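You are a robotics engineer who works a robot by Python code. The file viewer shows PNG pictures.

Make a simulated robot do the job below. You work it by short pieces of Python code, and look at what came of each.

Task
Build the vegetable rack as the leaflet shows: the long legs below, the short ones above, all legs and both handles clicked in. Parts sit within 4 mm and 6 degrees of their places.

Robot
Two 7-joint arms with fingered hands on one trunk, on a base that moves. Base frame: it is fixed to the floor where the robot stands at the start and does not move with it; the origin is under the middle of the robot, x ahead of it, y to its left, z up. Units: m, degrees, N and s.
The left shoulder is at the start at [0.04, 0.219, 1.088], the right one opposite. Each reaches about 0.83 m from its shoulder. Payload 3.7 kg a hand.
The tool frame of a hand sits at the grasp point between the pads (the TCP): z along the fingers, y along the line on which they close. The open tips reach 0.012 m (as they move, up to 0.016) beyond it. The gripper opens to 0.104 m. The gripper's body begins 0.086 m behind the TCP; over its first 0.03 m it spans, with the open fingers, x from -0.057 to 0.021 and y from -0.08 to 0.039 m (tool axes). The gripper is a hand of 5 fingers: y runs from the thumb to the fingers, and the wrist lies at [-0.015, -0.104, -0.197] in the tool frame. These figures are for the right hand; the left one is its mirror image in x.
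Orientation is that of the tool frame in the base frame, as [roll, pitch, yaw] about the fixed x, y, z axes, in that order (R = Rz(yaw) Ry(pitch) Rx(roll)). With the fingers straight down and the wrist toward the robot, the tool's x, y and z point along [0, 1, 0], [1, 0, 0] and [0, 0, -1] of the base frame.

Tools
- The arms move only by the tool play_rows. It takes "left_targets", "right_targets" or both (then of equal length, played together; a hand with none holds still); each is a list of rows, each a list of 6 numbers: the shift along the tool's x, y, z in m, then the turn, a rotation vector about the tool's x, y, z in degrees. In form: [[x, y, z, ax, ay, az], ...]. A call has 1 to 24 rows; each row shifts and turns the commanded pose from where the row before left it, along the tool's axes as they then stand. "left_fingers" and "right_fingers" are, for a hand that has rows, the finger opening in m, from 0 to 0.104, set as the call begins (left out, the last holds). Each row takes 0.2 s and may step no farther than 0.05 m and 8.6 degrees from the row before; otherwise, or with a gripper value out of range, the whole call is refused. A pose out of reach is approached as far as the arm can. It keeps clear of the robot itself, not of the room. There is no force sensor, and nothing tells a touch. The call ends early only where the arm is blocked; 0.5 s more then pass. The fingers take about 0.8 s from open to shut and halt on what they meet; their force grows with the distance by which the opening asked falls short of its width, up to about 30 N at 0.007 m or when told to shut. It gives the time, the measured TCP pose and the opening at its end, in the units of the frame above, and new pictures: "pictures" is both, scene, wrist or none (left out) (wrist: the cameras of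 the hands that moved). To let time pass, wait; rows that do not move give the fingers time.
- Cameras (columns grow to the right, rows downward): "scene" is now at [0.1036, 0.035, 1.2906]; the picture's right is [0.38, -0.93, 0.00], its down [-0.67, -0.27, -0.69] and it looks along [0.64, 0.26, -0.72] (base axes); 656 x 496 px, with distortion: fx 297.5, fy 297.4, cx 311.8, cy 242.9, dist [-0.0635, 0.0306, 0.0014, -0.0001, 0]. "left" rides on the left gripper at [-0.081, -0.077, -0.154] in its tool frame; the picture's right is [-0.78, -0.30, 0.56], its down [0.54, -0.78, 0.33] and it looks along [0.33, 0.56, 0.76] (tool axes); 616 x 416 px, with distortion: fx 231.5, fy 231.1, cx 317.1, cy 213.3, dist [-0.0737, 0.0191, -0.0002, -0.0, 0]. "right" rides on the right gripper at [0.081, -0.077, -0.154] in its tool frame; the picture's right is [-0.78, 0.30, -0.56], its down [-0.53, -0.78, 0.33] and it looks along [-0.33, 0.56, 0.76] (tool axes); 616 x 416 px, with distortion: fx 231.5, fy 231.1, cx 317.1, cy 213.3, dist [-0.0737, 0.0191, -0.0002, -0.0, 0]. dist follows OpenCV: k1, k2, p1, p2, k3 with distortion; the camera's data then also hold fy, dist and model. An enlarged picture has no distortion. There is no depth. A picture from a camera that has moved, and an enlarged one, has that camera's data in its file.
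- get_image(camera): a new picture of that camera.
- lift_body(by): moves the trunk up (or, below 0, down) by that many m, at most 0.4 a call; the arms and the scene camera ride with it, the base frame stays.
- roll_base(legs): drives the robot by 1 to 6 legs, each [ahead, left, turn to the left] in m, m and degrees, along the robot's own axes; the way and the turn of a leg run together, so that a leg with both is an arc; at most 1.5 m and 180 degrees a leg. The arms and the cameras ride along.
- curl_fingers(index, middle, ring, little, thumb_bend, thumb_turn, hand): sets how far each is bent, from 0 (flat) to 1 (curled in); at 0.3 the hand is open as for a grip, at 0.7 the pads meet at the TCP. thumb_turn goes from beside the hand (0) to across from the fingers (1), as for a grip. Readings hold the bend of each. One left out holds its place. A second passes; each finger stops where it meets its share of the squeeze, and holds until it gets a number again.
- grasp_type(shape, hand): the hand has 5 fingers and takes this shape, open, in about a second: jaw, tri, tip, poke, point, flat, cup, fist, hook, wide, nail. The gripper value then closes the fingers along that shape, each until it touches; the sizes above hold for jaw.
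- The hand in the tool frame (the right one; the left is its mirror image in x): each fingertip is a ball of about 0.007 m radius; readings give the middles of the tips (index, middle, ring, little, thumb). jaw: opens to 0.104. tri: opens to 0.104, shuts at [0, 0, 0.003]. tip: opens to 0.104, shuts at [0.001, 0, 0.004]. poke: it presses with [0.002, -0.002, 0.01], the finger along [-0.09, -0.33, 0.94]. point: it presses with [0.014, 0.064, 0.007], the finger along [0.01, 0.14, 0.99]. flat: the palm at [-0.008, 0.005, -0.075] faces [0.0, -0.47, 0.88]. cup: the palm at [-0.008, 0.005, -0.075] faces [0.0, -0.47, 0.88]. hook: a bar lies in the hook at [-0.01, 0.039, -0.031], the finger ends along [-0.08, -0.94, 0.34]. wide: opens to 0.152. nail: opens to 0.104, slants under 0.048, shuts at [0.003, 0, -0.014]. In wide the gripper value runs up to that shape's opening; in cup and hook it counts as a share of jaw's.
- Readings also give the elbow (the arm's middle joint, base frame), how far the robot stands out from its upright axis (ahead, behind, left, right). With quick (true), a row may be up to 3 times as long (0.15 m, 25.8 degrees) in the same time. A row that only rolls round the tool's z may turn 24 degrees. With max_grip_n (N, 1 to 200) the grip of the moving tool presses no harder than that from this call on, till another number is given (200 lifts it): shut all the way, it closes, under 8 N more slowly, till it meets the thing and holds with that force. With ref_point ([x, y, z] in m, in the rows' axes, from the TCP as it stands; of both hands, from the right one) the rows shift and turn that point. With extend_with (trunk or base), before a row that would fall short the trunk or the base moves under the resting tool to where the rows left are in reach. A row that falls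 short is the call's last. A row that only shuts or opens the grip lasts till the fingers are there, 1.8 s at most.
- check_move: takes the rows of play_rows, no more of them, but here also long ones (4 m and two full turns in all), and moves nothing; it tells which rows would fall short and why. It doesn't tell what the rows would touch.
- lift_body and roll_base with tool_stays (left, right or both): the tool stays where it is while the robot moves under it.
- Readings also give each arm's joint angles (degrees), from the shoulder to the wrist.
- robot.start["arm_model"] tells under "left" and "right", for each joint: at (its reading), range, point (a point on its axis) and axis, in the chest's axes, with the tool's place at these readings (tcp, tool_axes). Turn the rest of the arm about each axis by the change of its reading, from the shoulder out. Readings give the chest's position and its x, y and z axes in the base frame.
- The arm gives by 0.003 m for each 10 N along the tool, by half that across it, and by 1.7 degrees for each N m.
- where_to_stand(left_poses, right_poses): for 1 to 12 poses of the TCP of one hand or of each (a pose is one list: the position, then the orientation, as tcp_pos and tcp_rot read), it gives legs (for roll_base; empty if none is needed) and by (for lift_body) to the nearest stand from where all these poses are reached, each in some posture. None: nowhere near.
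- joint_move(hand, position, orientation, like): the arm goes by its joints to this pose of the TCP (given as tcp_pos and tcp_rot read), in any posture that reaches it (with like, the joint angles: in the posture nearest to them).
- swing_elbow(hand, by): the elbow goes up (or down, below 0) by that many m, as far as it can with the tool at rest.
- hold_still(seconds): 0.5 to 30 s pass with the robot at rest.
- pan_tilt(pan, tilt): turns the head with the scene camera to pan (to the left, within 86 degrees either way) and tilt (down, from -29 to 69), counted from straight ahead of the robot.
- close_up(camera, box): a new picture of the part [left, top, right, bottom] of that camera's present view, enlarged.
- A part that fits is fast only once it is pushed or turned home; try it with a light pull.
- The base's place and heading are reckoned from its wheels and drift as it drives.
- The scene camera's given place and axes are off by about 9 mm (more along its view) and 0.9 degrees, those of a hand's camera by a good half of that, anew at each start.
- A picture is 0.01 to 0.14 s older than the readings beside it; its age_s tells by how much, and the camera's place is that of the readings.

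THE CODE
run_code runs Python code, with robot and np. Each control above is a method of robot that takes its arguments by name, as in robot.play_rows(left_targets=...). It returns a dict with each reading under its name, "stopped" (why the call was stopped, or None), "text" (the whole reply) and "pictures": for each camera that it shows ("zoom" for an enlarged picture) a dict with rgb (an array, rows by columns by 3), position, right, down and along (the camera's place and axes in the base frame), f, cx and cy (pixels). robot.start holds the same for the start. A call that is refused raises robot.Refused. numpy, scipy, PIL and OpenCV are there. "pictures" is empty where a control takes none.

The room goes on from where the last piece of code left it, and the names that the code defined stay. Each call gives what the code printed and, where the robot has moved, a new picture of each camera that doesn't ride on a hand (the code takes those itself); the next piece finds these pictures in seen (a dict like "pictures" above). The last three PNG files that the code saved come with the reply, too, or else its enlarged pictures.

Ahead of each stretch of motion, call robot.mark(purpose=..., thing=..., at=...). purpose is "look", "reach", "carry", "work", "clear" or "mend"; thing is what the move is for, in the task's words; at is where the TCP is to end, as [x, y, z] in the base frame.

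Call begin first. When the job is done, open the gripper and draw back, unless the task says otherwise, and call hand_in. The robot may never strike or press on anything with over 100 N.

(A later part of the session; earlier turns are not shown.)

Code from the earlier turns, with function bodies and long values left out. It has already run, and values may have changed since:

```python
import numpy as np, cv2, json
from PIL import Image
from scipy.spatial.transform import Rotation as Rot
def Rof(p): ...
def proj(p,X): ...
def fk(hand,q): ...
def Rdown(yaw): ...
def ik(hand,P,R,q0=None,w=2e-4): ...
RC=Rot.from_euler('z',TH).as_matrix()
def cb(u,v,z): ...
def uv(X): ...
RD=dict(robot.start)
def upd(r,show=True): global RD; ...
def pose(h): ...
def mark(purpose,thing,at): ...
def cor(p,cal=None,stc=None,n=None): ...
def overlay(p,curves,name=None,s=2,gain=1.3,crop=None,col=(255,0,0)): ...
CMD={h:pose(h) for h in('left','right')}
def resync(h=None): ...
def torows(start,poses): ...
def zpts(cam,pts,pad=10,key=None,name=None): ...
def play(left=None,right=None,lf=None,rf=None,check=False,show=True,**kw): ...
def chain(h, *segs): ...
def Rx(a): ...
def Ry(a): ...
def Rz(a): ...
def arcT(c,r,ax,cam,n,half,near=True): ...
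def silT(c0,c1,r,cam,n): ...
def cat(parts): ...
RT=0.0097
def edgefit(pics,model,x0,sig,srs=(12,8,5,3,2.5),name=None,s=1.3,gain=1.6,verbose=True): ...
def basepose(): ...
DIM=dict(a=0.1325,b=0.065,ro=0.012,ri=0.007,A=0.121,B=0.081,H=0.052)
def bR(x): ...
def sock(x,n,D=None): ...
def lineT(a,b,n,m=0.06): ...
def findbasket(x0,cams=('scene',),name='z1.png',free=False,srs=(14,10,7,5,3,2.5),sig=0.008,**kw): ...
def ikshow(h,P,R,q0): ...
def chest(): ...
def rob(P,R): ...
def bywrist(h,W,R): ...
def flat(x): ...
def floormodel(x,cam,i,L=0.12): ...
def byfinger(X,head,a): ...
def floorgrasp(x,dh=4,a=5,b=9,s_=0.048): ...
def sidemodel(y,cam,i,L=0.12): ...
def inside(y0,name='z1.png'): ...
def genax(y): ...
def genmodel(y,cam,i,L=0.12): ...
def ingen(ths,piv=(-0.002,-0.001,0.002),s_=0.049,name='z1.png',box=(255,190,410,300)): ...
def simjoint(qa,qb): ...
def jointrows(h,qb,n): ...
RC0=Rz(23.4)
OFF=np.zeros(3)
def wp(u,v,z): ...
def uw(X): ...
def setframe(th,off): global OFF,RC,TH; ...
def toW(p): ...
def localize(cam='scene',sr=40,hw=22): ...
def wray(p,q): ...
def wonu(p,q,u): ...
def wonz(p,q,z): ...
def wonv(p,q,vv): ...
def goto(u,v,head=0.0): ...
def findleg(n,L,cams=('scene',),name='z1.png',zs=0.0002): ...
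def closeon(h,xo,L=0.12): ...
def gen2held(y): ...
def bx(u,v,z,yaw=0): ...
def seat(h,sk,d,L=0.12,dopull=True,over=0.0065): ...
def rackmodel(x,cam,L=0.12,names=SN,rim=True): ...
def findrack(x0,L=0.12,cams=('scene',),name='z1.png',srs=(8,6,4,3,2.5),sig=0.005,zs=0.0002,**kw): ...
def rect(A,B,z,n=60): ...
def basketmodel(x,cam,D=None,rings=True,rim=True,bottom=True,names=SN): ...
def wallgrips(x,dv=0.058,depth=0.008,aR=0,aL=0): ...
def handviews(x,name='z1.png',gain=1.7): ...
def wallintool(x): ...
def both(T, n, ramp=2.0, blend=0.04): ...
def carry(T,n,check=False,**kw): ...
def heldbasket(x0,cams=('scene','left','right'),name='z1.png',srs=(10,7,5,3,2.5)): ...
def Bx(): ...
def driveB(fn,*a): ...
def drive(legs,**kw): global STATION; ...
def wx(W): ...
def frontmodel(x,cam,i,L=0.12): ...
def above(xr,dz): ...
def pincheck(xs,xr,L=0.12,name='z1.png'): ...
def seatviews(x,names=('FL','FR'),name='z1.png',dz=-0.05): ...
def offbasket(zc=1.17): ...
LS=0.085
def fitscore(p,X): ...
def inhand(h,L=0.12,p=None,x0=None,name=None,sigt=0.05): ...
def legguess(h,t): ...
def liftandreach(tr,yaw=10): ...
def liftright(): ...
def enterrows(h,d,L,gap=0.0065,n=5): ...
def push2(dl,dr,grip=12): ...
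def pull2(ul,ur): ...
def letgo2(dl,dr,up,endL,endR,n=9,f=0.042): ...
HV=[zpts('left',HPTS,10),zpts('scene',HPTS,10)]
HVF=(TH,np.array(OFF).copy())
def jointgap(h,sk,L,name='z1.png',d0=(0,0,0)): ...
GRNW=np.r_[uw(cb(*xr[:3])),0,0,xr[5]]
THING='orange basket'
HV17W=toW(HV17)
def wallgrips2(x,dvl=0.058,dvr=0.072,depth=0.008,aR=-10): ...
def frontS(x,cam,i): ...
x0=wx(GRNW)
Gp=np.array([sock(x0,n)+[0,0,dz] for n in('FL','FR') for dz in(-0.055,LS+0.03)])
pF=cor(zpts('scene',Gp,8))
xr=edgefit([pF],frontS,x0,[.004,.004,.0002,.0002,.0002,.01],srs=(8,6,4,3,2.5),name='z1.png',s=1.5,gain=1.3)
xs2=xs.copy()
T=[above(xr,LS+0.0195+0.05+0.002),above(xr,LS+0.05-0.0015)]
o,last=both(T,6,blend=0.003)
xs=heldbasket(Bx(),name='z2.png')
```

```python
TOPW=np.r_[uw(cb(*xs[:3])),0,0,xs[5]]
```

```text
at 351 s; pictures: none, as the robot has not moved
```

```python
def fromold(p,fr):
    q=dict(cor(p)); Ro=Rot.from_euler('z',fr[0]).as_matrix(); M=RC@Ro.T
    q['position']=M@(q['position']-fr[1])+OFF; q['right'],q['down'],q['along']=(M@Rof(cor(p))).T; return q
def fromW(q0):
    q=dict(q0); M=RC@RC0.T; q['position']=M@q0['position']+OFF; q['right'],q['down'],q['along']=(M@Rof(q0)).T; return q
HD={'h':0.055,'rt':0.007,'rc':0.028,'rk':0.0117,'hk':0.008,'b':0.0651}
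def hline(D,n=40):
    b,h,rc=D['b'],D['h'],D['rc']; P=[];T=[]
    for z in np.linspace(D['hk']+0.006,h-rc,3,endpoint=False): P.append([-b,0,z]);T.append([0,0,1])
    for a in np.linspace(0,np.pi/2,9): P.append([-b+rc-rc*np.cos(a),0,h-rc+rc*np.sin(a)]);T.append([np.sin(a),0,np.cos(a)])
    for x in np.linspace(-b+rc,0,6)[1:-1]: P.append([x,0,h]);T.append([1,0,0])
    P=np.array(P,float);T=np.array(T,float); return np.vstack([P,[[0,0,h]],P[::-1]*[-1,1,1]]),np.vstack([T,[[1,0,0]],T[::-1]*[1,1,-1]])
def handlemodel(c,R,cam,D=None,collars=True,plug=False):
    # c: middle between the undersides of the two collars; R: x along the bar, z up
    D=D or HD; P,T=hline(D); P=c+P@R.T; T=T@R.T; d=cam-P; d-=T*(d*T).sum(1,keepdims=True); L=np.linalg.norm(d,axis=1,keepdims=True); d/=L; s=np.cross(T,d); r=D['rt']; parts=[]
    for sg in(1,-1): parts.append((P+r*(d*r/L+sg*s*np.sqrt(1-(r/L)**2)),T))
    if collars:
        for sg in(1,-1):
            k=c+R[:,0]*sg*D['b']; parts+=[arcT(k,D['rk'],R[:,2],cam,16,88),silT(k+R[:,2]*0.002,k+R[:,2]*0.005,D['rk'],cam,2)]
    return cat(parts)
HP=[fromold(p,HVF) for p in (HV[0],HV[2],HV[3])]+[fromW(HV17W)]
def two(y,cam,i):
    D=dict(HD,h=y[7],rt=y[8],rc=y[9],rk=y[10])
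    return cat([handlemodel(wp(y[0],y[1],y[6]),RC@Rz(np.degrees(y[2])),cam,D),handlemodel(wp(y[3],y[4],y[6]),RC@Rz(np.degrees(y[5])),cam,D)])
y0=np.array([0.695,0.162,0,0.695,0.092,0,0.875,0.055,0.007,0.028,0.0117])
o=[overlay(p,[two(y0,p['position'],0)[0]],s=1,gain=1.4)[:416,:616] for p in HP]
Image.fromarray(np.vstack([np.hstack(o[:2]),np.hstack(o[2:])])).save('z1.png')
```

```text
at 351 s; pictures: z1.png
```

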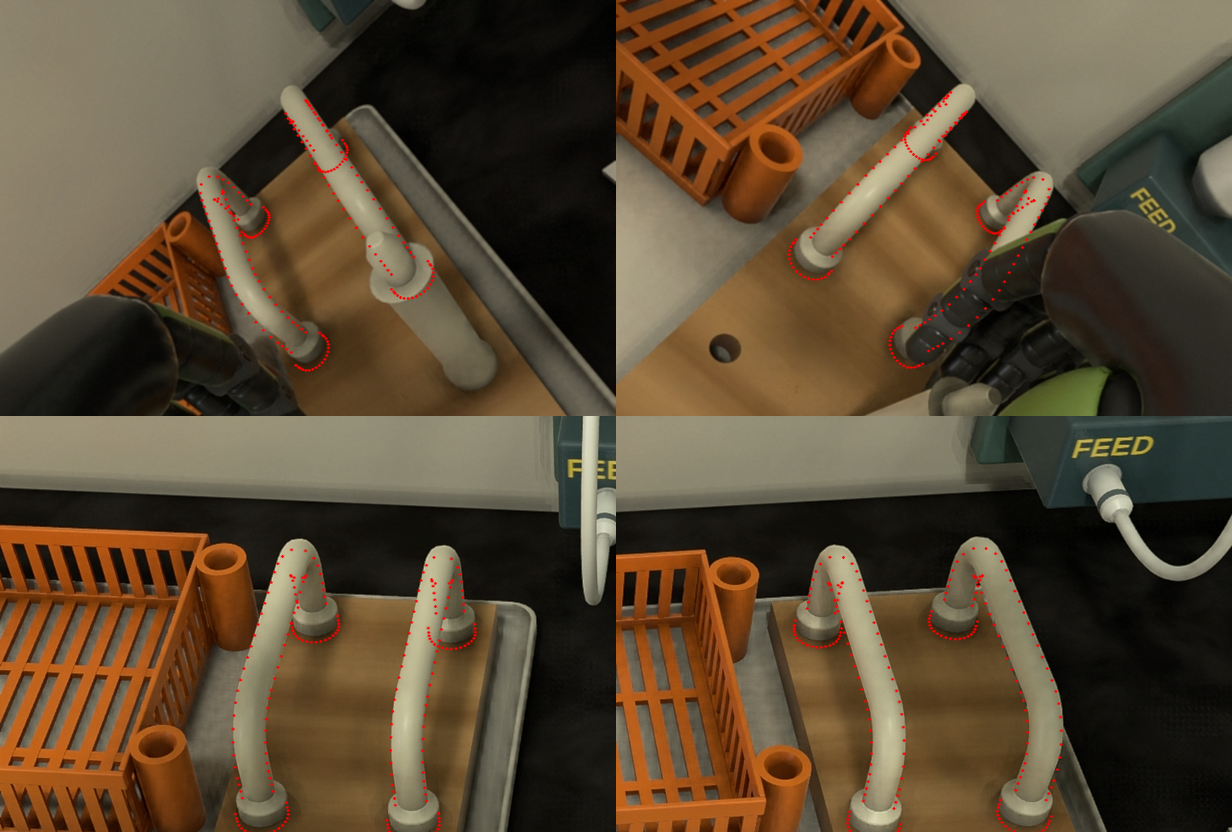

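```python
y0=np.array([0.697,0.162,0,0.697,0.092,0,0.875,0.059,0.007,0.026,0.0113])
y=edgefit(HP,two,y0,[.004,.003,.02,.004,.003,.02,.001,.005,.001,.006,.001],srs=(12,8,5,3,2.5))
print(np.round(y,4))
o=[overlay(p,[two(y,p['position'],0)[0]],s=1.2,gain=1.4)[:540,:739] for p in HP]; o=[a[:499] for a in o[:2]]+o[2:]
Image.fromarray(np.vstack([np.hstack(o[:2]),np.hstack(o[2:])])).save('z1.png')
```

```text
fit: inliers 545 of 848, med 0.52 px sd [0.2 0.1 1.1 0.2 0.1 1.1 0.2 0.3 0.  0.6 0.1]
[ 0.698   0.1617 -0.0019  0.6978  0.0917 -0.0001  0.8767  0.0547  0.007   0.0229  0.0112]
at 351 s; pictures: z1.png
```

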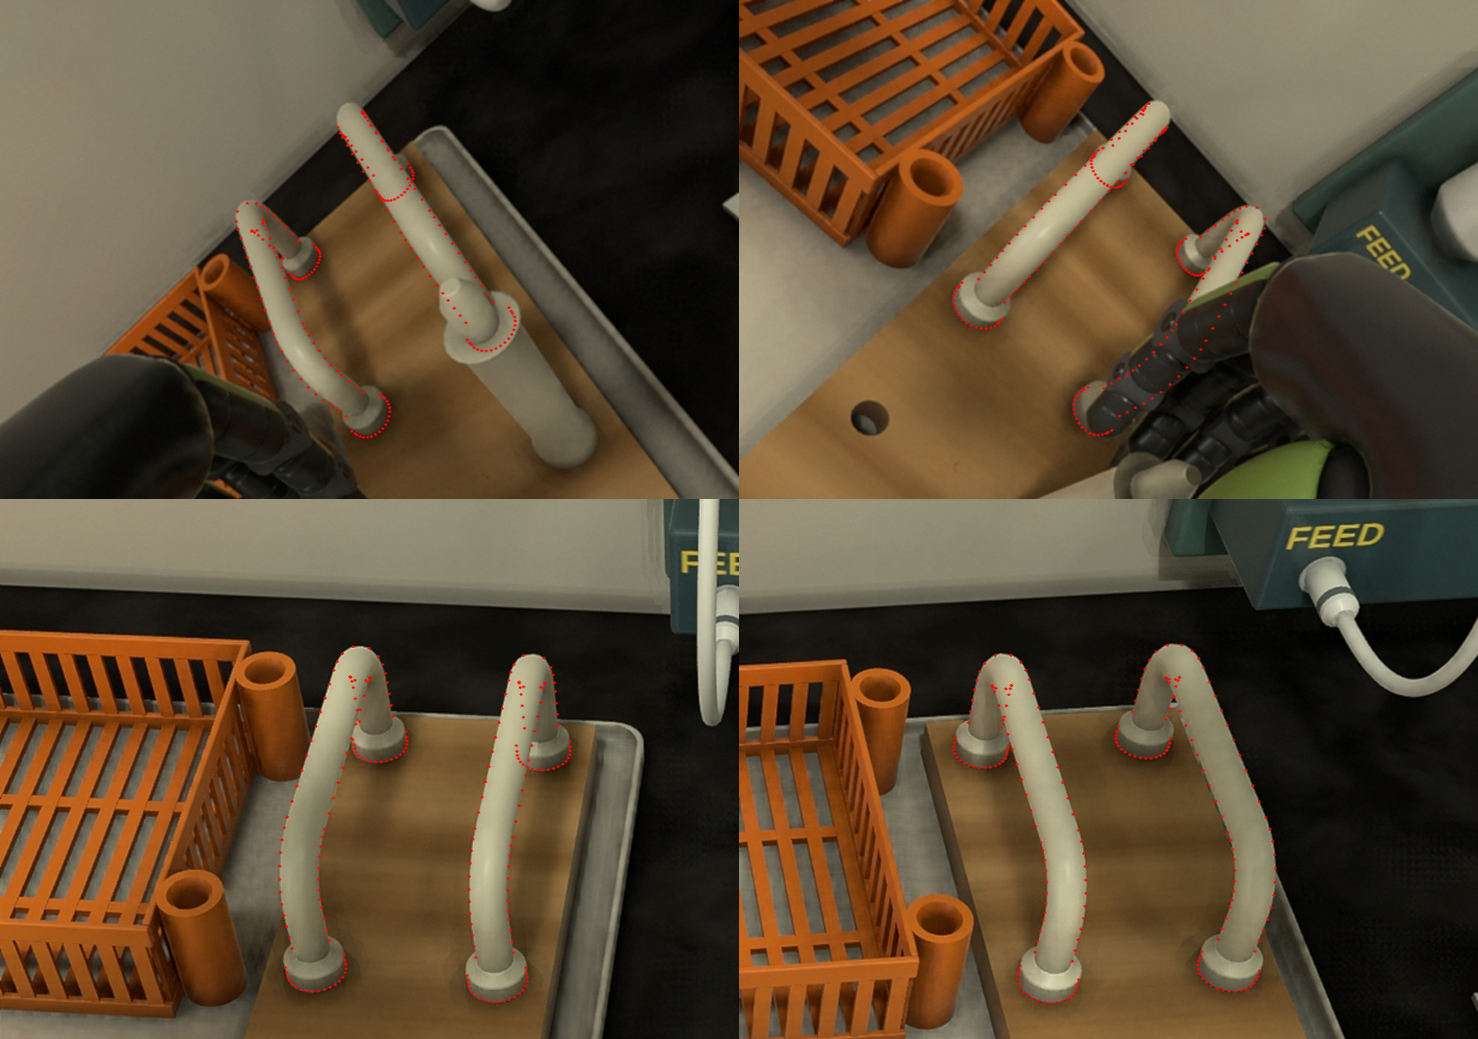

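```python
HD.update(h=0.0547,rt=0.007,rc=0.023,rk=0.0112)
HW={'left':np.array([0.698,0.1617,0.8767]),'right':np.array([0.6978,0.0917,0.8767])}
TILT={'left':18,'right':28}
def Rh(h,t=None,yaw=0): return RC@Rz(yaw)@Ry(-(TILT[h] if t is None else t))@Rdown(-90)
GO={'left':np.array([-0.002,0,0.0015]),'right':np.array([0.007,0,0.002])}   # TCP from the bar's middle
def virt(X,bu,bv):
    # the world point X as it would lie to the robot if the base stood at (bu,bv), heading 0
    B,RB=basepose(); return B+RB@(np.array(X)-[bu,bv,0])
def virtR(R): return basepose()[1]@RC.T@R
c,A=chest()
for h in('left','right'):
    q=np.array(RD[h+'_joint angles'],float); sg=1 if h=='left' else -1
    seq=[('wait',virt([0.47,0.17+sg*0.2,1.25],0.06,0.17)),('pre',virt(HW[h]+[0,0,0.15],0.06,0.17)),('grasp',virt(HW[h]+[0,0,HD['h']]+GO[h],0.06,0.17)),
         ('carry',virt([0.52,0.17+(0.08 if h=='left' else -0.2),1.31],0.06,0.17)),('hover',virt([0.589,-0.608+sg*0.1313,1.295],0.04,-0.54)),('in',virt([0.589,-0.608+sg*0.1313,1.25],0.04,-0.54))]
    for n,P in seq:
        R=virtR(Rh(h)); q,e=ik(h,A.T@(P-c),A.T@R,q); pts=fk(h,q)[2]
        print(h,n,'err %.4f'%e,np.round(q),'elbow',np.round(pts[3],2),'wrist',np.round(pts[5],2))
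    rows=torows(CMD[h],[(P,virtR(Rh(h))) for n,P in seq]) if False else None
```

```text
left wait err 0.0000 [ 87.  55. -42. 107. 111. -94. -36.] elbow [0.23 0.47 0.01] wrist [0.36 0.31 0.21]
left pre err 0.0000 [ 78.  10. -64.  53.  87. -66. -61.] elbow [ 0.35  0.26 -0.06] wrist [ 0.59  0.1  -0.01]
left grasp err 0.0000 [ 69.   9. -65.  49.  85. -58. -68.] elbow [ 0.34  0.25 -0.1 ] wrist [ 0.59  0.1  -0.1 ]
left carry err 0.0000 [102.  32. -53.  89. 105. -92. -30.] elbow [0.31 0.37 0.07] wrist [0.41 0.19 0.27]
left hover err 0.0000 [103.  22. -57.  67. 100. -90. -44.] elbow [0.33 0.32 0.08] wrist [0.5  0.17 0.26]
left in err 0.0000 [ 97.  25. -58.  74.  98. -86. -43.] elbow [0.33 0.34 0.05] wrist [0.5  0.17 0.21]
right wait err 0.0000 [ 142.   32. -108.  119.  -80.  113.   -9.] elbow [ 0.22 -0.37  0.22] wrist [ 0.3  -0.09  0.19]
right pre err 0.0000 [ 103.   -4. -124.   59. -101.   89.  -19.] elbow [ 0.35 -0.18  0.06] wrist [ 0.53  0.03 -0.03]
right grasp err 0.0000 [  91.   -7. -128.   50. -105.   83.  -17.] elbow [ 0.35 -0.16 -0.  ] wrist [ 0.54  0.03 -0.13]
right carry err 0.0000 [ 144.   28. -110.  101.  -83.  113.  -24.] elbow [ 0.21 -0.35  0.23] wrist [ 0.35 -0.09  0.25]
right hover err 0.0000 [ 136.   21. -115.   84.  -91.  106.  -34.] elbow [ 0.25 -0.32  0.21] wrist [ 0.44 -0.09  0.23]
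right in err 0.0000 [ 133.   23. -116.   90.  -93.  103.  -28.] elbow [ 0.26 -0.33  0.2 ] wrist [ 0.44 -0.09  0.19]
at 351 s; pictures: none, as the robot has not moved
```

```python
BS=(0.06,0.17); PS=(0.045,-0.51)
def seqfor(h):
    sg=1 if h=='left' else -1; p0,R0=CMD[h]; R=virtR(Rh(h))
    wait=(virt([0.47,0.17+0.16,1.27],*BS),R) if h=='left' else (virt([0.49,0.17-0.25,1.27],*BS),virtR(Rh(h,20,45)))
    car=virt([0.57,0.17+0.06,1.31],*BS) if h=='left' else virt([0.57,0.17-0.25,1.31],*BS)
    g=virt(HW[h]+[0,0,HD['h']]+GO[h],*BS)
    return [(p0+[0,0,0.04],R0),wait,(g+[0,0,0.09],R),(g,R),(g+[0,0,0.09],R),(car,R),(virt([0.589,-0.608+sg*0.1313,1.295],*PS),R),(virt([0.589,-0.608+sg*0.1313,1.25],*PS),R)]
for h in('left','right'):
    r=robot.check_move(**{h+'_targets':torows(CMD[h],seqfor(h))}); print(h,r['text'][:600])
    q=np.array(RD[h+'_joint angles'],float)
    for P,R in seqfor(h):
        q,e=ik(h,A.T@(P-c),A.T@R,q); pts=fk(h,q)[2]; print('   err %.4f'%e,np.round(q),'elbow',np.round(pts[3],2),'wrist',np.round(pts[5],2))
```

```text
left every row is in reach
left fingertips at the last pose, as now bent (base frame): [[0.743, -0.442, 1.246], [0.759, -0.438, 1.251], [0.773, -0.435, 1.259], [0.784, -0.431, 1.276], [0.745, -0.428, 1.249]]
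   err 0.0000 [113.  25. -77. 103.  80. -98.  76.] elbow [0.31 0.33 0.12] wrist [0.36 0.06 0.21]
   err 0.0000 [ 91.  47. -42. 106. 109. -95. -29.] elbow [0.26 0.44 0.02] wrist [0.36 0.27 0.23]
   err 0.0000 [ 77.  11. -63.  54.  86. -66. -61.] elbow [ 0.35  0.26 -0.06] wrist [ 0.59  0.1  -0.01]
   err 0.0000 [ 69.   9. -64.  49.  85. -59. -68.] elbow [ 0.34  0.25 -0.1 ] wrist [ 0.59  0.1  -0.1 ]
   err 0.0000 [ 77.  11. -63.  54.  86. -66. -61.] elbow [ 0.35  0.26 -0.06] wrist [ 0.59  0.1  -0.01]
   err 0.0000 [102.  24. -54.  76. 100. -92. -37.] elbow [0.33 0.33 0.08] wrist [0.46 0.17 0.27]
   err 0.0000 [102.  19. -56.  67.  97. -90. -41.] elbow [0.34 0.3  0.08] wrist [0.5  0.14 0.26]
   err 0.0000 [ 96.  22. -57.  75.  95. -86. -40.] elbow [0.34 0.32 0.04] wrist [0.5  0.14 0.21]
right right hand would fall short: row 3, 4, 5, 6 (row 3: the arm would meet the other arm; short by 0.075 m and 10.0 degrees; another posture of the arm reaches the last pose; with extend_with the robot looks for a place from which the rows are in reach)
right fingertips at the last pose, as now bent (base frame): [[0.818, -0.691, 1.252], [0.803, -0.695, 1.244], [0.787, -0.699, 1.238], [0.768, -0.703, 1.243], [0.809, -0.68, 1.25]]
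   err 0.0000 [ 103.   23.  -75.   79. -120.   86. -127.] elbow [ 0.33 -0.33  0.07] wrist [ 0.49 -0.11  0.18]
   err 0.0000 [ 113.   57.  -68.  120. -101.  113.  -74.] elbow [ 0.21 -0.48  0.08] wrist [ 0.3  -0.23  0.22]
   err 0.0000 [  87.    1.  -93.   56. -133.  104.  -28.] elbow [ 0.36 -0.2  -0.02] wrist [ 0.54  0.03 -0.04]
   err 0.0000 [  78.   -2.  -96.   50. -137.   96.  -25.] elbow [ 0.35 -0.19 -0.06] wrist [ 0.54  0.03 -0.13]
   err 0.0000 [  87.    1.  -93.   56. -133.  104.  -28.] elbow [ 0.36 -0.2  -0.02] wrist [ 0.54  0.03 -0.04]
   err 0.0000 [ 137.   33. -108.   94.  -95.  113.  -36.] elbow [ 0.23 -0.38  0.2 ] wrist [ 0.4  -0.14  0.25]
   err 0.0000 [ 133.   28. -109.   87.  -97.  110.  -36.] elbow [ 0.25 -0.35  0.19] wrist [ 0.44 -0.12  0.23]
   err 0.0000 [ 130.   30. -110.   93.  -99.  108.  -30.] elbow [ 0.26 -0.36  0.18] wrist [ 0.44 -0.12  0.19]
at 351 s; pictures: scene
```

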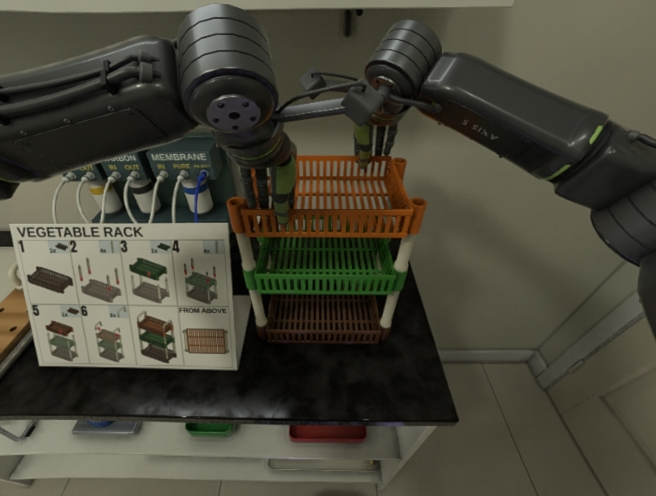

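```python
sL=seqfor('left'); sR=seqfor('right')
wl=chain('left',2,([(CMD['left'][0]+[0,0,0.042],CMD['left'][1]),(sL[1][0]+cb(-0.01,0.04,0),sL[1][1])],17,0.012))
wr=chain('right',2,([(CMD['right'][0]+[0,0,0.042],CMD['right'][1]),sR[1]],17,0.012))
for w,h in((wl,'left'),(wr,'right')):
    rows=np.array(torows(CMD[h],w)); print(h,np.round(np.linalg.norm(rows[:,:3],axis=1).max(),3),np.round(np.linalg.norm(rows[:,3:],axis=1).max(),1)); print(np.round([uw(p) for p,R in w[:9]],3))
r=play(wl,wr,check=True)
```

```text
left 0.026 6.4
[[ 0.509 -0.552  1.196]
 [ 0.509 -0.552  1.196]
 [ 0.509 -0.552  1.207]
 [ 0.509 -0.551  1.233]
 [ 0.505 -0.541  1.24 ]
 [ 0.501 -0.53   1.242]
 [ 0.496 -0.518  1.244]
 [ 0.492 -0.507  1.247]
 [ 0.488 -0.495  1.249]]
right 0.019 3.6
[[ 0.673 -0.683  1.194]
 [ 0.673 -0.683  1.194]
 [ 0.673 -0.683  1.201]
 [ 0.673 -0.683  1.217]
 [ 0.671 -0.684  1.233]
 [ 0.659 -0.694  1.239]
 [ 0.644 -0.706  1.241]
 [ 0.63  -0.718  1.244]
 [ 0.615 -0.73   1.246]]
every row is in reach
left fingertips at the last pose, as now bent (base frame): [[0.565, -0.312, 1.265], [0.581, -0.308, 1.271], [0.595, -0.305, 1.279], [0.606, -0.301, 1.295], [0.567, -0.298, 1.268]]
right fingertips at the last pose, as now bent (base frame): [[0.71, -0.732, 1.27], [0.703, -0.747, 1.264], [0.694, -0.761, 1.261], [0.683, -0.776, 1.269], [0.697, -0.731, 1.269]]
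at 351 s; pictures: scene
```

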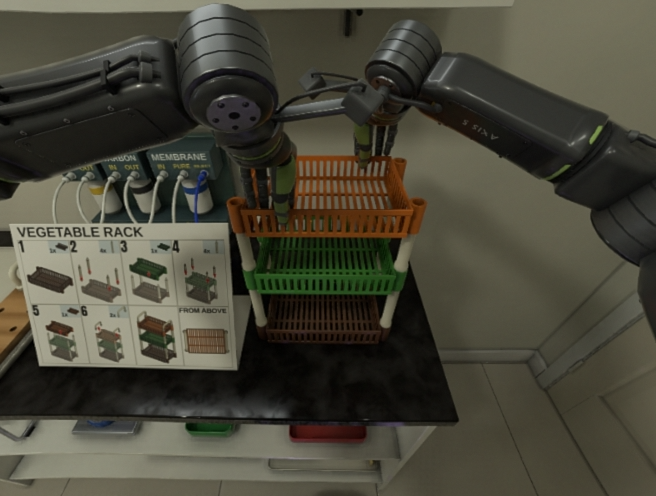

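```python
mark('clear',THING,wl[-1][0])
play(wl,wr,lf=0.04,rf=0.04)
xt=findbasket(xs,free=True); print(np.round((xt-np.r_[xr[:2],xr[2]+LS+0.05,xr[3:]])*1e3,1))
TOPW=np.r_[uw(cb(*xt[:3])),0,0,xt[5]]
def seq2(h):
    s=seqfor(h); return s[2:]
L_=seq2('left'); R_=seq2('right')
side=(virt([0.55,0.17+0.22,1.31],*BS),L_[0][1])
r=robot.check_move(left_targets=torows(CMD['left'],[L_[0],L_[1],L_[2],side,side,side,side,L_[3],L_[4],L_[5]]),right_targets=torows(CMD['right'],[CMD['right']]*4+[R_[0],R_[1],R_[2],R_[3],R_[4],R_[5]])); print(r['text'][:800])
```

```text
t 357.5 base [0.2267, -0.5989, 13.6] chest z 1.2309
  left uvz [ 0.4858 -0.4288  1.2711] rot [ 18.3   0.1 -89.7] w 0.0397 q [100  58 -54 106 118 -90 -38] elb [ 0.29 -0.16  1.27]
  right uvz [ 0.5219 -0.8768  1.2705] rot [ 19.8  -0.2 -43.9] w 0.0401 q [124  58 -82 120 -98 106 -73] elb [ 0.28 -1.11  1.34]
   left meas-cmd uvz mm [1.1 1.2 1.1] deg [ 0.1  -0.3  -0.37]
   right meas-cmd uvz mm [2.7 3.  0.5] deg [-0.27  0.    0.43]
  fit: inliers 237 of 282, med 0.26 px sd [0.3 0.1 0.2 1.3 1.2 1.6]
  basket [ 0.6253 -0.6485  1.206 ] [ 0.03 -0.01 -0.35]
[-0.8  0.1 -0.4  0.5 -0.2 -0.4]
every row is in reach
left fingertips at the last pose, as now bent (base frame): [[0.748, -0.464, 1.245], [0.764, -0.46, 1.25], [0.778, -0.458, 1.258], [0.789, -0.458, 1.275], [0.742, -0.408, 1.248]]
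right fingertips at the last pose, as now bent (base frame): [[0.823, -0.714, 1.251], [0.809, -0.718, 1.243], [0.794, -0.722, 1.238], [0.775, -0.729, 1.242], [0.805, -0.662, 1.249]]
at 358 s; pictures: scene, z1.png
```

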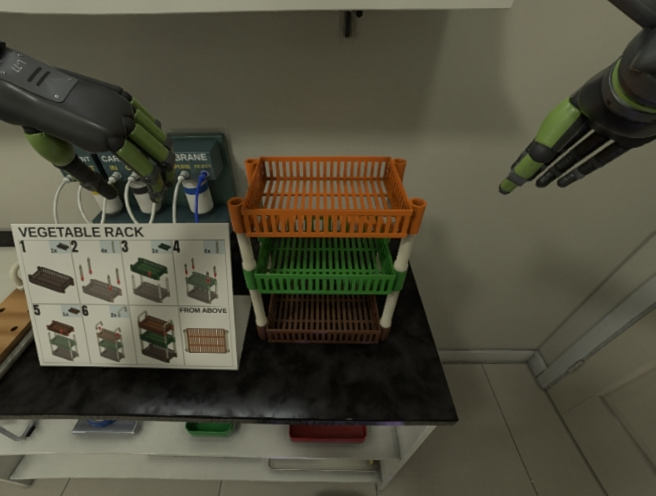

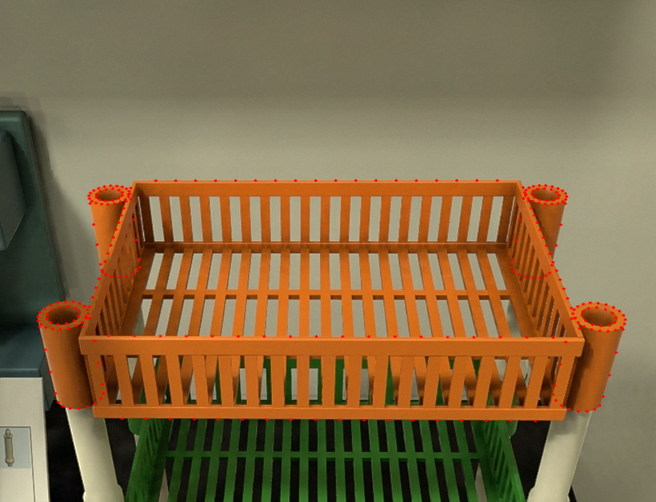

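```python
THING='handle'
mark('reach',THING,wp(*(HW['left']+[0,0,HD['h']])))
goto(0.058,0.16); upd(robot.pan_tilt(pan=-3,tilt=46),False); resync(); localize(sr=55)
def findhandles(name='z1.png',which=('left','right')):
    p=cor(zpts('scene',[wp(u,v,z) for u in(0.615,0.78) for v in(0.075,0.18) for z in(0.87,0.945)],6))
    m=lambda y,cam,i:cat([handlemodel(wp(y[3*k],y[3*k+1],0.8767),RC@Rz(np.degrees(y[3*k+2])),cam) for k in range(len(which))])
    y=edgefit([p],m,np.concatenate([np.r_[HW[h][:2],0] for h in which]),[.003,.003,.01]*len(which),srs=(10,6,4,3,2.5),name=name,s=1,gain=1.3); print(np.round(y,4)); return y
yh=findhandles()
```

```text
t 362.1 base [0.0617, 0.1396, 12.2] chest z 1.231
  left uvz [0.498  0.325  1.2724] rot [ 18.3   0.2 -91. ] w 0.0397 q [100  58 -54 106 118 -90 -38] elb [0.31 0.61 1.27]
  right uvz [ 0.5226 -0.1254  1.2699] rot [ 19.9  -0.1 -45.4] w 0.0401 q [124  58 -82 120 -98 106 -73] elb [ 0.28 -0.35  1.34]
  base world [0.0543 0.1629] station 19
localize: 67 features, med 0.11 px; TH 12.30 OFF [ 0.0424 -0.0193] base in world [0.0527 0.1512] heading -0.1
  fit: inliers 171 of 212, med 0.28 px sd [0.3 0.1 1.4 0.2 0.1 1.5]
[ 0.6977  0.1616  0.0003  0.6977  0.0916 -0.0004]
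at 363 s; pictures: scene, z1.png
```

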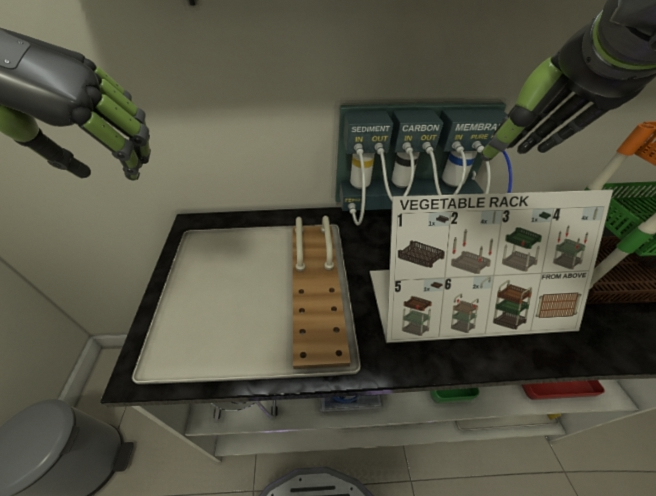

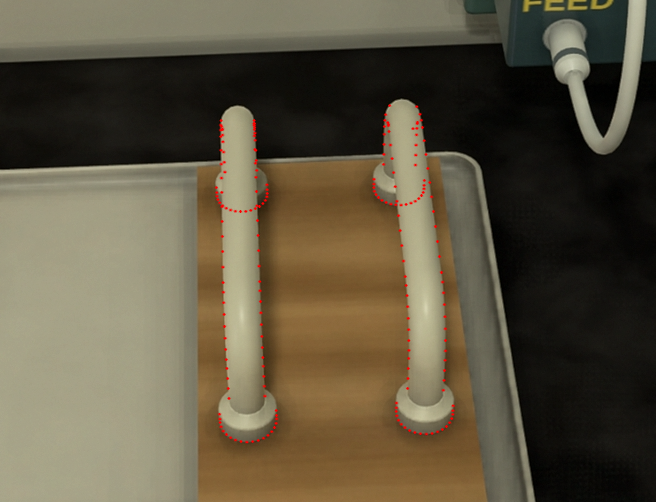

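```python
def hx(c,yaw=0): return np.r_[uv(c),0,0,yaw]
def hm(x,cam,**kw): return handlemodel(cb(*x[:3]),bR(x),cam,**kw)
def hpts(x,lo=-0.025):
    c=cb(*x[:3]); R=bR(x); return np.array([c+R@[a,b,z] for a in(-0.08,0.08) for b in(-0.015,0.015) for z in(lo,0.065)])
def fithandle(x0,cams,name='z1.png',sig=(.003,.003,.003,.04,.04,.03),srs=(12,8,5,3,2.5),lo=-0.005):
    ps=[cor(zpts(c,hpts(x0,lo),4)) for c in cams]
    x=edgefit(ps,lambda y,cam,i:hm(y,cam),x0,sig,srs=srs,name=name,s=1.2 if len(ps)<3 else 0.9,gain=1.3)
    print('  handle',np.round(x[:3],4),np.round(np.degrees(x[3:]),2),'vs expected mm',np.round((x[:3]-x0[:3])*1e3,1)); return x
def barin(h,x):
    P,R=pose(h); bar=cb(*x[:3])+bR(x)[:,2]*HD['h']; print('  ',h,'TCP - bar middle uvz mm',np.round(uv(P-bar)*1e3,1)); return P-bar
GO['left']=np.array([-0.002,0,0.001])
XH={'left':hx(wp(yh[0],yh[1],0.8767),yh[2]),'right':hx(wp(yh[3],yh[4],0.8767),yh[5])}
def hgrasp(h): return cb(*XH[h][:3])+[0,0,HD['h']]+cb(*GO[h]),Rh(h)
g=hgrasp('left'); mark('reach',THING,g[0])
wl=chain('left',([(g[0]+cb(-0.01,0,0.09),g[1]),g],14,0.05))
r=play(left=wl,check=True)
if 'every row' in r['text']:
    play(left=wl)
    xl=fithandle(XH['left'],('left',),sig=(.004,.004,.003,.003,.003,.01)); dl=barin('left',xl)
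```

```text
every row is in reach
left fingertips at the last pose, as now bent (base frame): [[0.689, 0.259, 0.927], [0.705, 0.262, 0.932], [0.719, 0.264, 0.94], [0.729, 0.264, 0.957], [0.683, 0.315, 0.93]]
t 367.1 base [0.0617, 0.1396, 12.2] chest z 1.2343
  left uvz [0.7332 0.1329 0.9318] rot [ 18.1   0.2 -89.8] w 0.0397 q [ 71  10 -70  48  91 -56 -70] elb [0.43 0.38 1.14]
  right uvz [ 0.5244 -0.1184  1.2705] rot [ 19.8  -0.2 -44.6] w 0.0401 q [124  58 -82 121 -98 106 -72] elb [ 0.28 -0.35  1.34]
   left meas-cmd uvz mm [ 0.3 -0.8 -0.6] deg [ 0.19 -0.1   0.16]
  fit: inliers 76 of 106, med 0.26 px sd [0.2 0.2 0.4 2.5 2.6 1.7]
  handle [0.7369 0.1307 0.8748] [ 0.    0.02 -0.21] vs expected mm [ 2.  -3.  -1.9]
   left TCP - bar middle uvz mm [-3.7  2.2  2.3]
at 367 s; pictures: scene, z1.png
```

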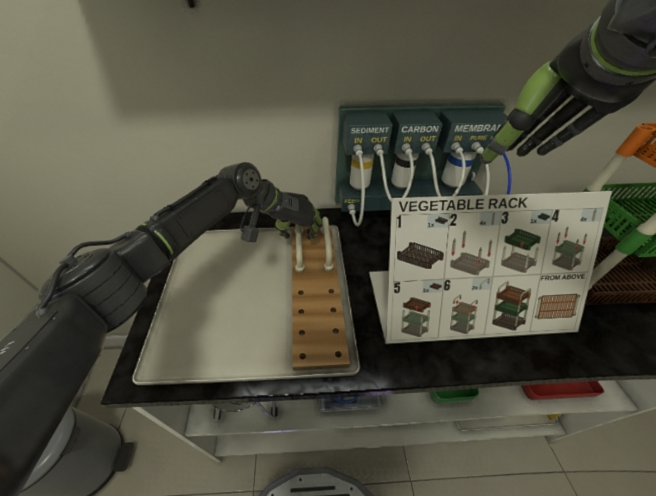

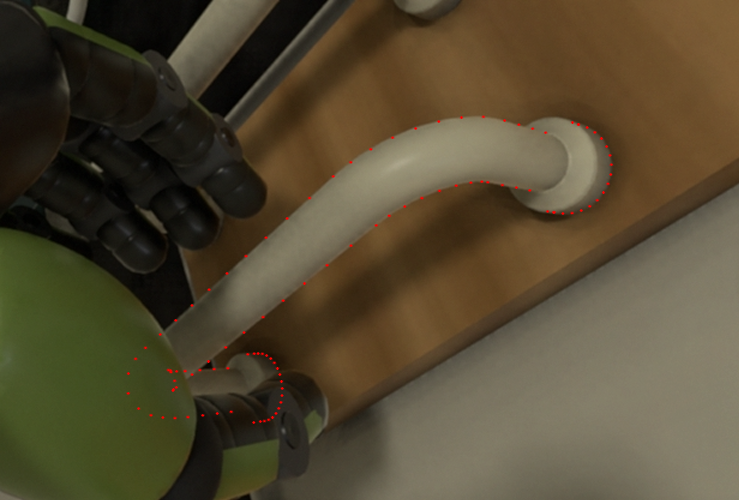

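```python
def closehandle(h,d,want,force=8):
    p0,R0=CMD[h]; p1=p0+cb(*want)-d
    play(**{h:[((p0+p1)/2,R0)]+[(p1,R0)]*5,h[0]+'f':0.0},max_grip_n=force,show=False)
    print('  w',RD[h+'_gripper_width'],RD[h+'_fingertips'])
closehandle('left',dl,[-0.0025,0,0.0003])
xl=fithandle(xl,('left',),sig=(.002,.002,.002,.04,.02,.01)); dl=barin('left',xl)
p=cor(zpts('scene',hpts(xl),6)); overlay(p,[],'z2.png',s=1,gain=1.4);
```

```text
left meas-cmd uvz mm [ 0.1 -1.5  1. ] deg [ 0.19 -0.1   0.16]
  w 0.0072 [[-0.0062, 0.0087, 0.0051], [0.0114, 0.0101, 0.0042], [0.0284, 0.0054, 0.0001], [0.0414, 0.0071, -0.0118], [-0.0001, -0.0156, 0.0031]]
  fit: inliers 55 of 106, med 0.60 px sd [0.3 0.2 0.6 4.5 5.3 2.1]
  handle [0.7376 0.1309 0.8721] [-0.5   1.84 -0.7 ] vs expected mm [ 0.6  0.2 -2.7]
   left TCP - bar middle uvz mm [-5.1 -1.3  4.6]
at 369 s; pictures: scene, z1.png, z2.png
```

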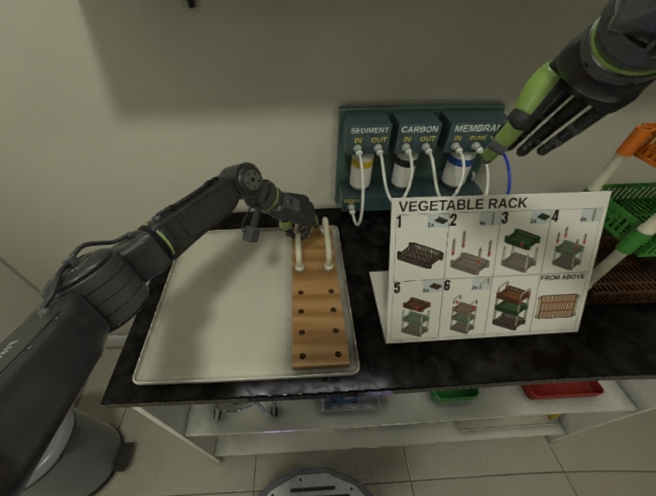

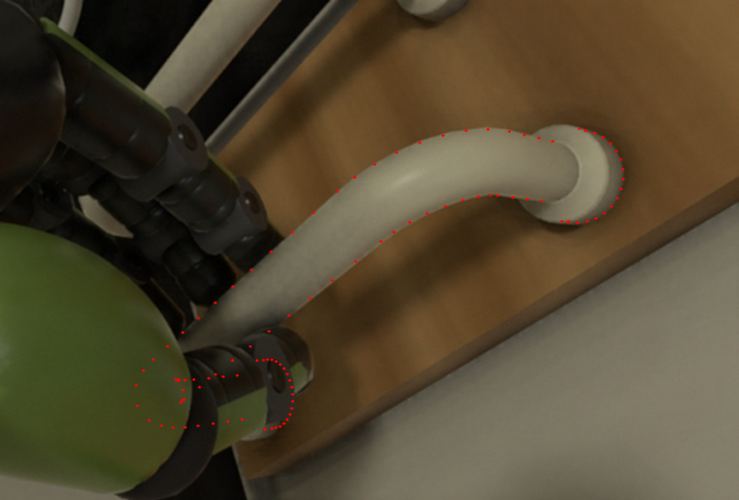

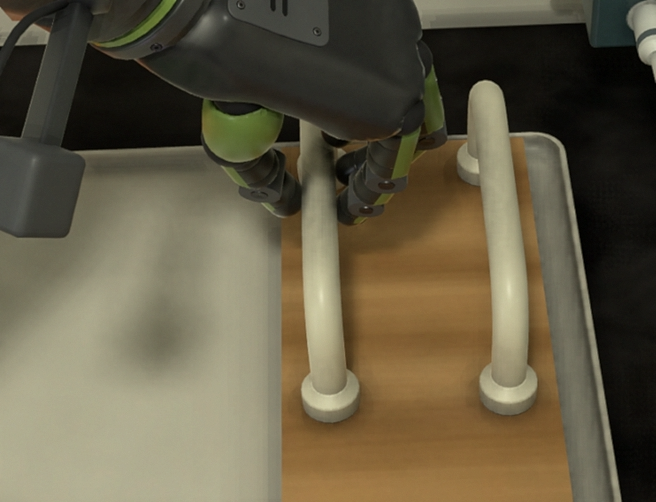

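```python
xl0=np.r_[xl[0]-0.0005,xl[1],0.8748,0,0,xl[5]]
P,R=pose('left'); HH={'left':(R.T@(cb(*xl0[:3])-P),R.T@bR(xl0))}
def hexp(h):
    P,R=pose(h); return np.r_[uv(P+R@HH[h][0]),Rot.from_matrix(RC.T@R@HH[h][1]).as_rotvec()]
XH['right'][2]=0.8755
g=hgrasp('right'); p0,R0=CMD['left']
Lp=chain('left',([(p0+[0,0,0.024],)],3),([(p0+[0,0,0.07],),(wp(0.58,0.27,1.12),),(wp(0.555,0.33,1.31),)],14,0.04))
Rp=chain('right',6,([(wp(0.55,0.07,1.19),Rh('right',26,10)),(g[0]+cb(-0.012,0,0.085),g[1]),g],17,0.04))
r=play(Lp,Rp,check=True)
if 'every row' in r['text']:
    mark('reach',THING,g[0]); play(Lp,Rp)
    xl=fithandle(hexp('left'),('left','scene'),name='z1.png',lo=-0.025)
    xr_=fithandle(XH['right'],('right',),name='z2.png',sig=(.004,.004,.003,.003,.003,.01)); dr=barin('right',xr_)
```

```text
every row is in reach
left fingertips at the last pose, as now bent (base frame): [[0.511, 0.411, 1.303], [0.527, 0.413, 1.309], [0.541, 0.421, 1.318], [0.55, 0.421, 1.334], [0.511, 0.436, 1.307]]
right fingertips at the last pose, as now bent (base frame): [[0.725, 0.196, 0.933], [0.711, 0.193, 0.925], [0.696, 0.188, 0.92], [0.676, 0.182, 0.924], [0.708, 0.248, 0.931]]
t 374.6 base [0.0617, 0.1396, 12.2] chest z 1.2253
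  left uvz [0.5923 0.3013 1.3106] rot [ 18.1   0.1 -89.9] w 0.0081 q [104  39 -56  78 109 -96 -46] elb [0.37 0.53 1.3 ]
  right uvz [0.7428 0.0656 0.9325] rot [ 28.1   0.  -90.1] w 0.0401 q [  83   -6 -108   45 -125   91  -23] elb [ 0.44 -0.04  1.18]
   left meas-cmd uvz mm [-0.  -0.8  0.6] deg [ 0.1  -0.1   0.13]
   right meas-cmd uvz mm [0.9 1.9 0.3] deg [-0.  -0.1 -0.1]
  fit: inliers 49 of 212, med 0.89 px sd [0.2 0.2 0.1 5.4 2.6 1.8]
  handle [0.5946 0.3019 1.2536] [-0.57  0.48  0.51] vs expected mm [-0.5 -0.2 -0.4]
  fit: inliers 61 of 106, med 0.28 px sd [0.1 0.2 0.5 2.6 2.8 2.3]
  handle [0.7337 0.0645 0.8789] [ 0.01 -0.02 -0.19] vs expected mm [-1.2  0.8  3.4]
   right TCP - bar middle uvz mm [ 9.1  1.1 -1.1]
at 375 s; pictures: scene, z1.png, z2.png
```

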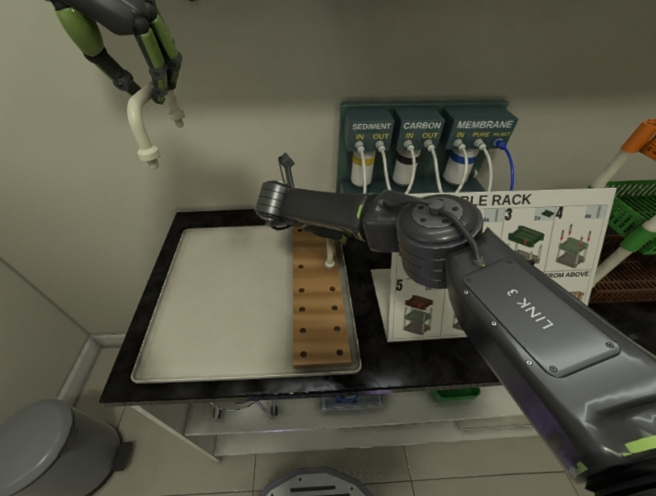

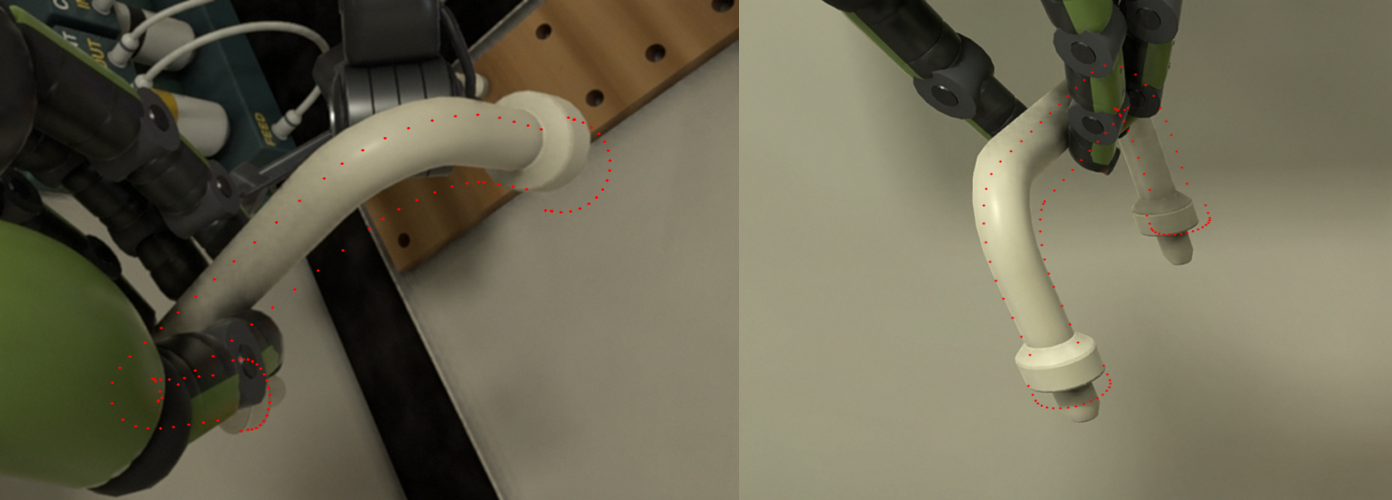

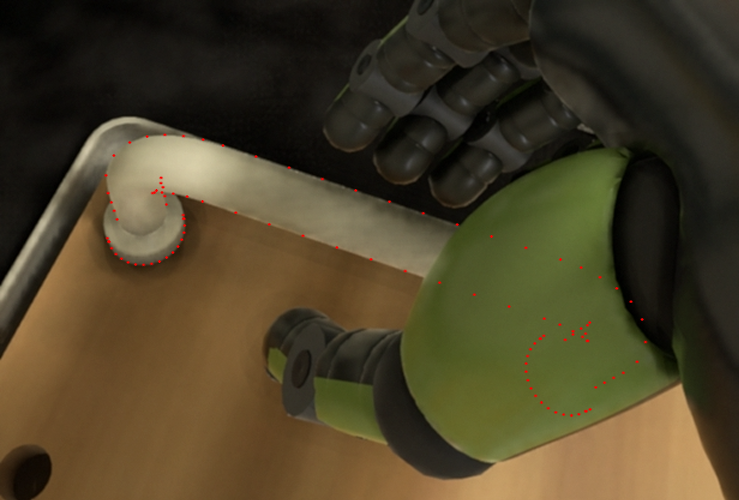

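```python
def hvis(x,p,xlim=None):
    # which model points of the handle are not hidden by the (dark or green) hand
    X,T=hm(x,p['position']); Pc,_=hline(HD); C=cb(*x[:3])+Pc@bR(x).T; n=len(Pc)
    ks=[cb(*x[:3])+bR(x)@[sg*HD['b'],0,0.003] for sg in(1,-1)]
    ctr=np.vstack([C,C,np.tile(ks[0],(20,1)),np.tile(ks[1],(20,1))]); q=proj(p,0.45*X+0.55*ctr)
    im=cv2.GaussianBlur(np.asarray(p['rgb']),(0,0),1.5).astype(float); H,W=im.shape[:2]
    col=im[np.clip(q[:,1].round().astype(int),0,H-1),np.clip(q[:,0].round().astype(int),0,W-1)]; br=col.mean(1)
    ok=(br>0.5*np.percentile(br,80))&(col[:,2]>0.66*col[:,1])
    # drop the far parts that the handle itself hides
    qx=proj(p,X); dx=np.linalg.norm(X-p['position'],axis=1); s=np.linspace(0,len(C)-1,200); Cd=np.stack([np.interp(s,np.arange(len(C)),C[:,k]) for k in range(3)],1)
    qc=proj(p,Cd); dc=np.linalg.norm(Cd-p['position'],axis=1); rp=p['f']*HD['rt']/dc
    hid=((np.linalg.norm(qx[:,None]-qc[None],axis=2)<rp[None]*0.9)&(dc[None]<dx[:,None]-0.004)).any(1)
    return ok&~hid
def fithandle(x0,cams,name='z1.png',sig=(.004,.004,.004,.06,.06,.04),lo=-0.02,first=(26,18,12,8),ps=None):
    ps=ps or [cor(zpts(c,hpts(x0,lo),4)) for c in cams]; x=np.array(x0,float)
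    for k,srs in enumerate((first,(8,5,3),(4,3,2.5))):
        V=[hvis(x,p) for p in ps]; m=lambda y,cam,i:tuple(a[V[i]] for a in hm(y,cam))
        x=edgefit(ps,m,x,sig,srs=srs,name=name if k==2 else None,s=1.2 if len(ps)<3 else 0.9,gain=1.3,verbose=k==2)
    print('  handle',np.round(x[:3],4),np.round(np.degrees(x[3:]),2),'vs expected mm',np.round((x[:3]-x0[:3])*1e3,1)); return x
x0=hexp('left'); x0[2]+=0.003
xl=fithandle(x0,('left','scene'),name='z1.png'); barin('left',xl); print(RD['left_fingertips'])
xla=fithandle(xl,('left',),name=None,first=(6,4)); xlb=fithandle(xl,('scene',),name=None,first=(10,6))
```

```text
fit: inliers 80 of 143, med 0.52 px sd [0.1 0.1 0.1 4.  1.8 1.5]
  handle [0.5894 0.302  1.2582] [-1.74  3.47  2.99] vs expected mm [-5.7 -0.1  1.2]
   left TCP - bar middle uvz mm [-0.4 -2.4 -2.2]
[[-0.0055, 0.0091, 0.0039], [0.0114, 0.0101, 0.0042], [0.0282, 0.0038, 0.0007], [0.0414, 0.0056, -0.0118], [-0.0012, -0.0152, 0.0026]]
  fit: inliers 55 of 60, med 0.28 px sd [0.3 0.3 0.8 5.6 7.4 2.7]
  handle [0.5923 0.3005 1.2588] [-1.76  3.52  2.52] vs expected mm [ 3.  -1.5  0.6]
  fit: inliers 69 of 81, med 0.28 px sd [1.  0.5 0.4 5.2 2.  1.7]
  handle [0.5909 0.3026 1.2575] [-2.12  3.38  2.94] vs expected mm [ 1.5  0.6 -0.7]
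at 375 s; pictures: z1.png
```

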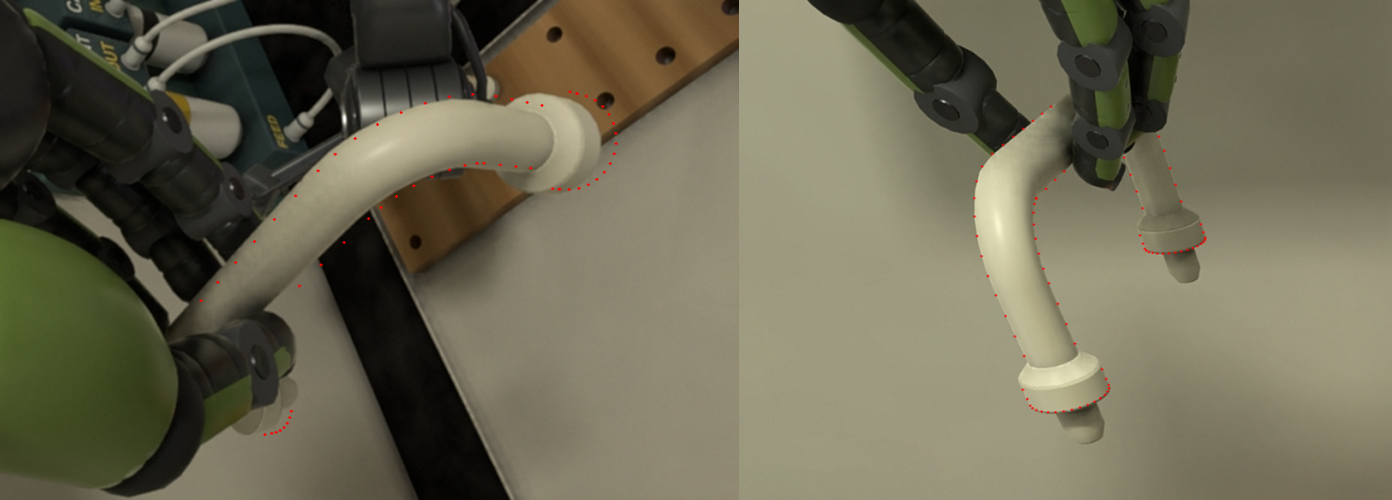

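```python
def sethh(h,x):
    P,R=pose(h); HH[h]=(R.T@(cb(*x[:3])-P),R.T@bR(x))
sethh('left',(xla+xlb)/2)
closehandle('right',cb(0.0085,0.0011,0.0003),[0.007,0.0003,0.002])
x0=xr_.copy(); x0[2]=0.877
xr_=fithandle(x0,('right',),name='z1.png',sig=(.002,.002,.001,.02,.005,.01),first=(12,8),lo=-0.005); barin('right',xr_)
p=cor(zpts('left',hpts(xr_),25)); overlay(p,[hm(xr_,p['position'])[0]],'z2.png',s=1.3,gain=1.4);
```

```text
right meas-cmd uvz mm [2.5 0.3 0.1] deg [-0.  -0.1 -0.1]
  w 0.0094 [[0.006, 0.0093, 0.0041], [-0.0111, 0.0077, 0.0039], [-0.0272, 0.0071, -0.0002], [-0.0429, 0.0071, -0.0119], [0.0, -0.0176, 0.0032]]
  fit: inliers 43 of 45, med 0.38 px sd [0.3 0.5 0.9 5.4 4.6 6. ]
  handle [0.7362 0.0635 0.8766] [-5.5   0.11 -0.25] vs expected mm [ 2.5 -1.1 -0.4]
   right TCP - bar middle uvz mm [ 6.6 -5.5  3. ]
at 376 s; pictures: scene, z1.png, z2.png
```

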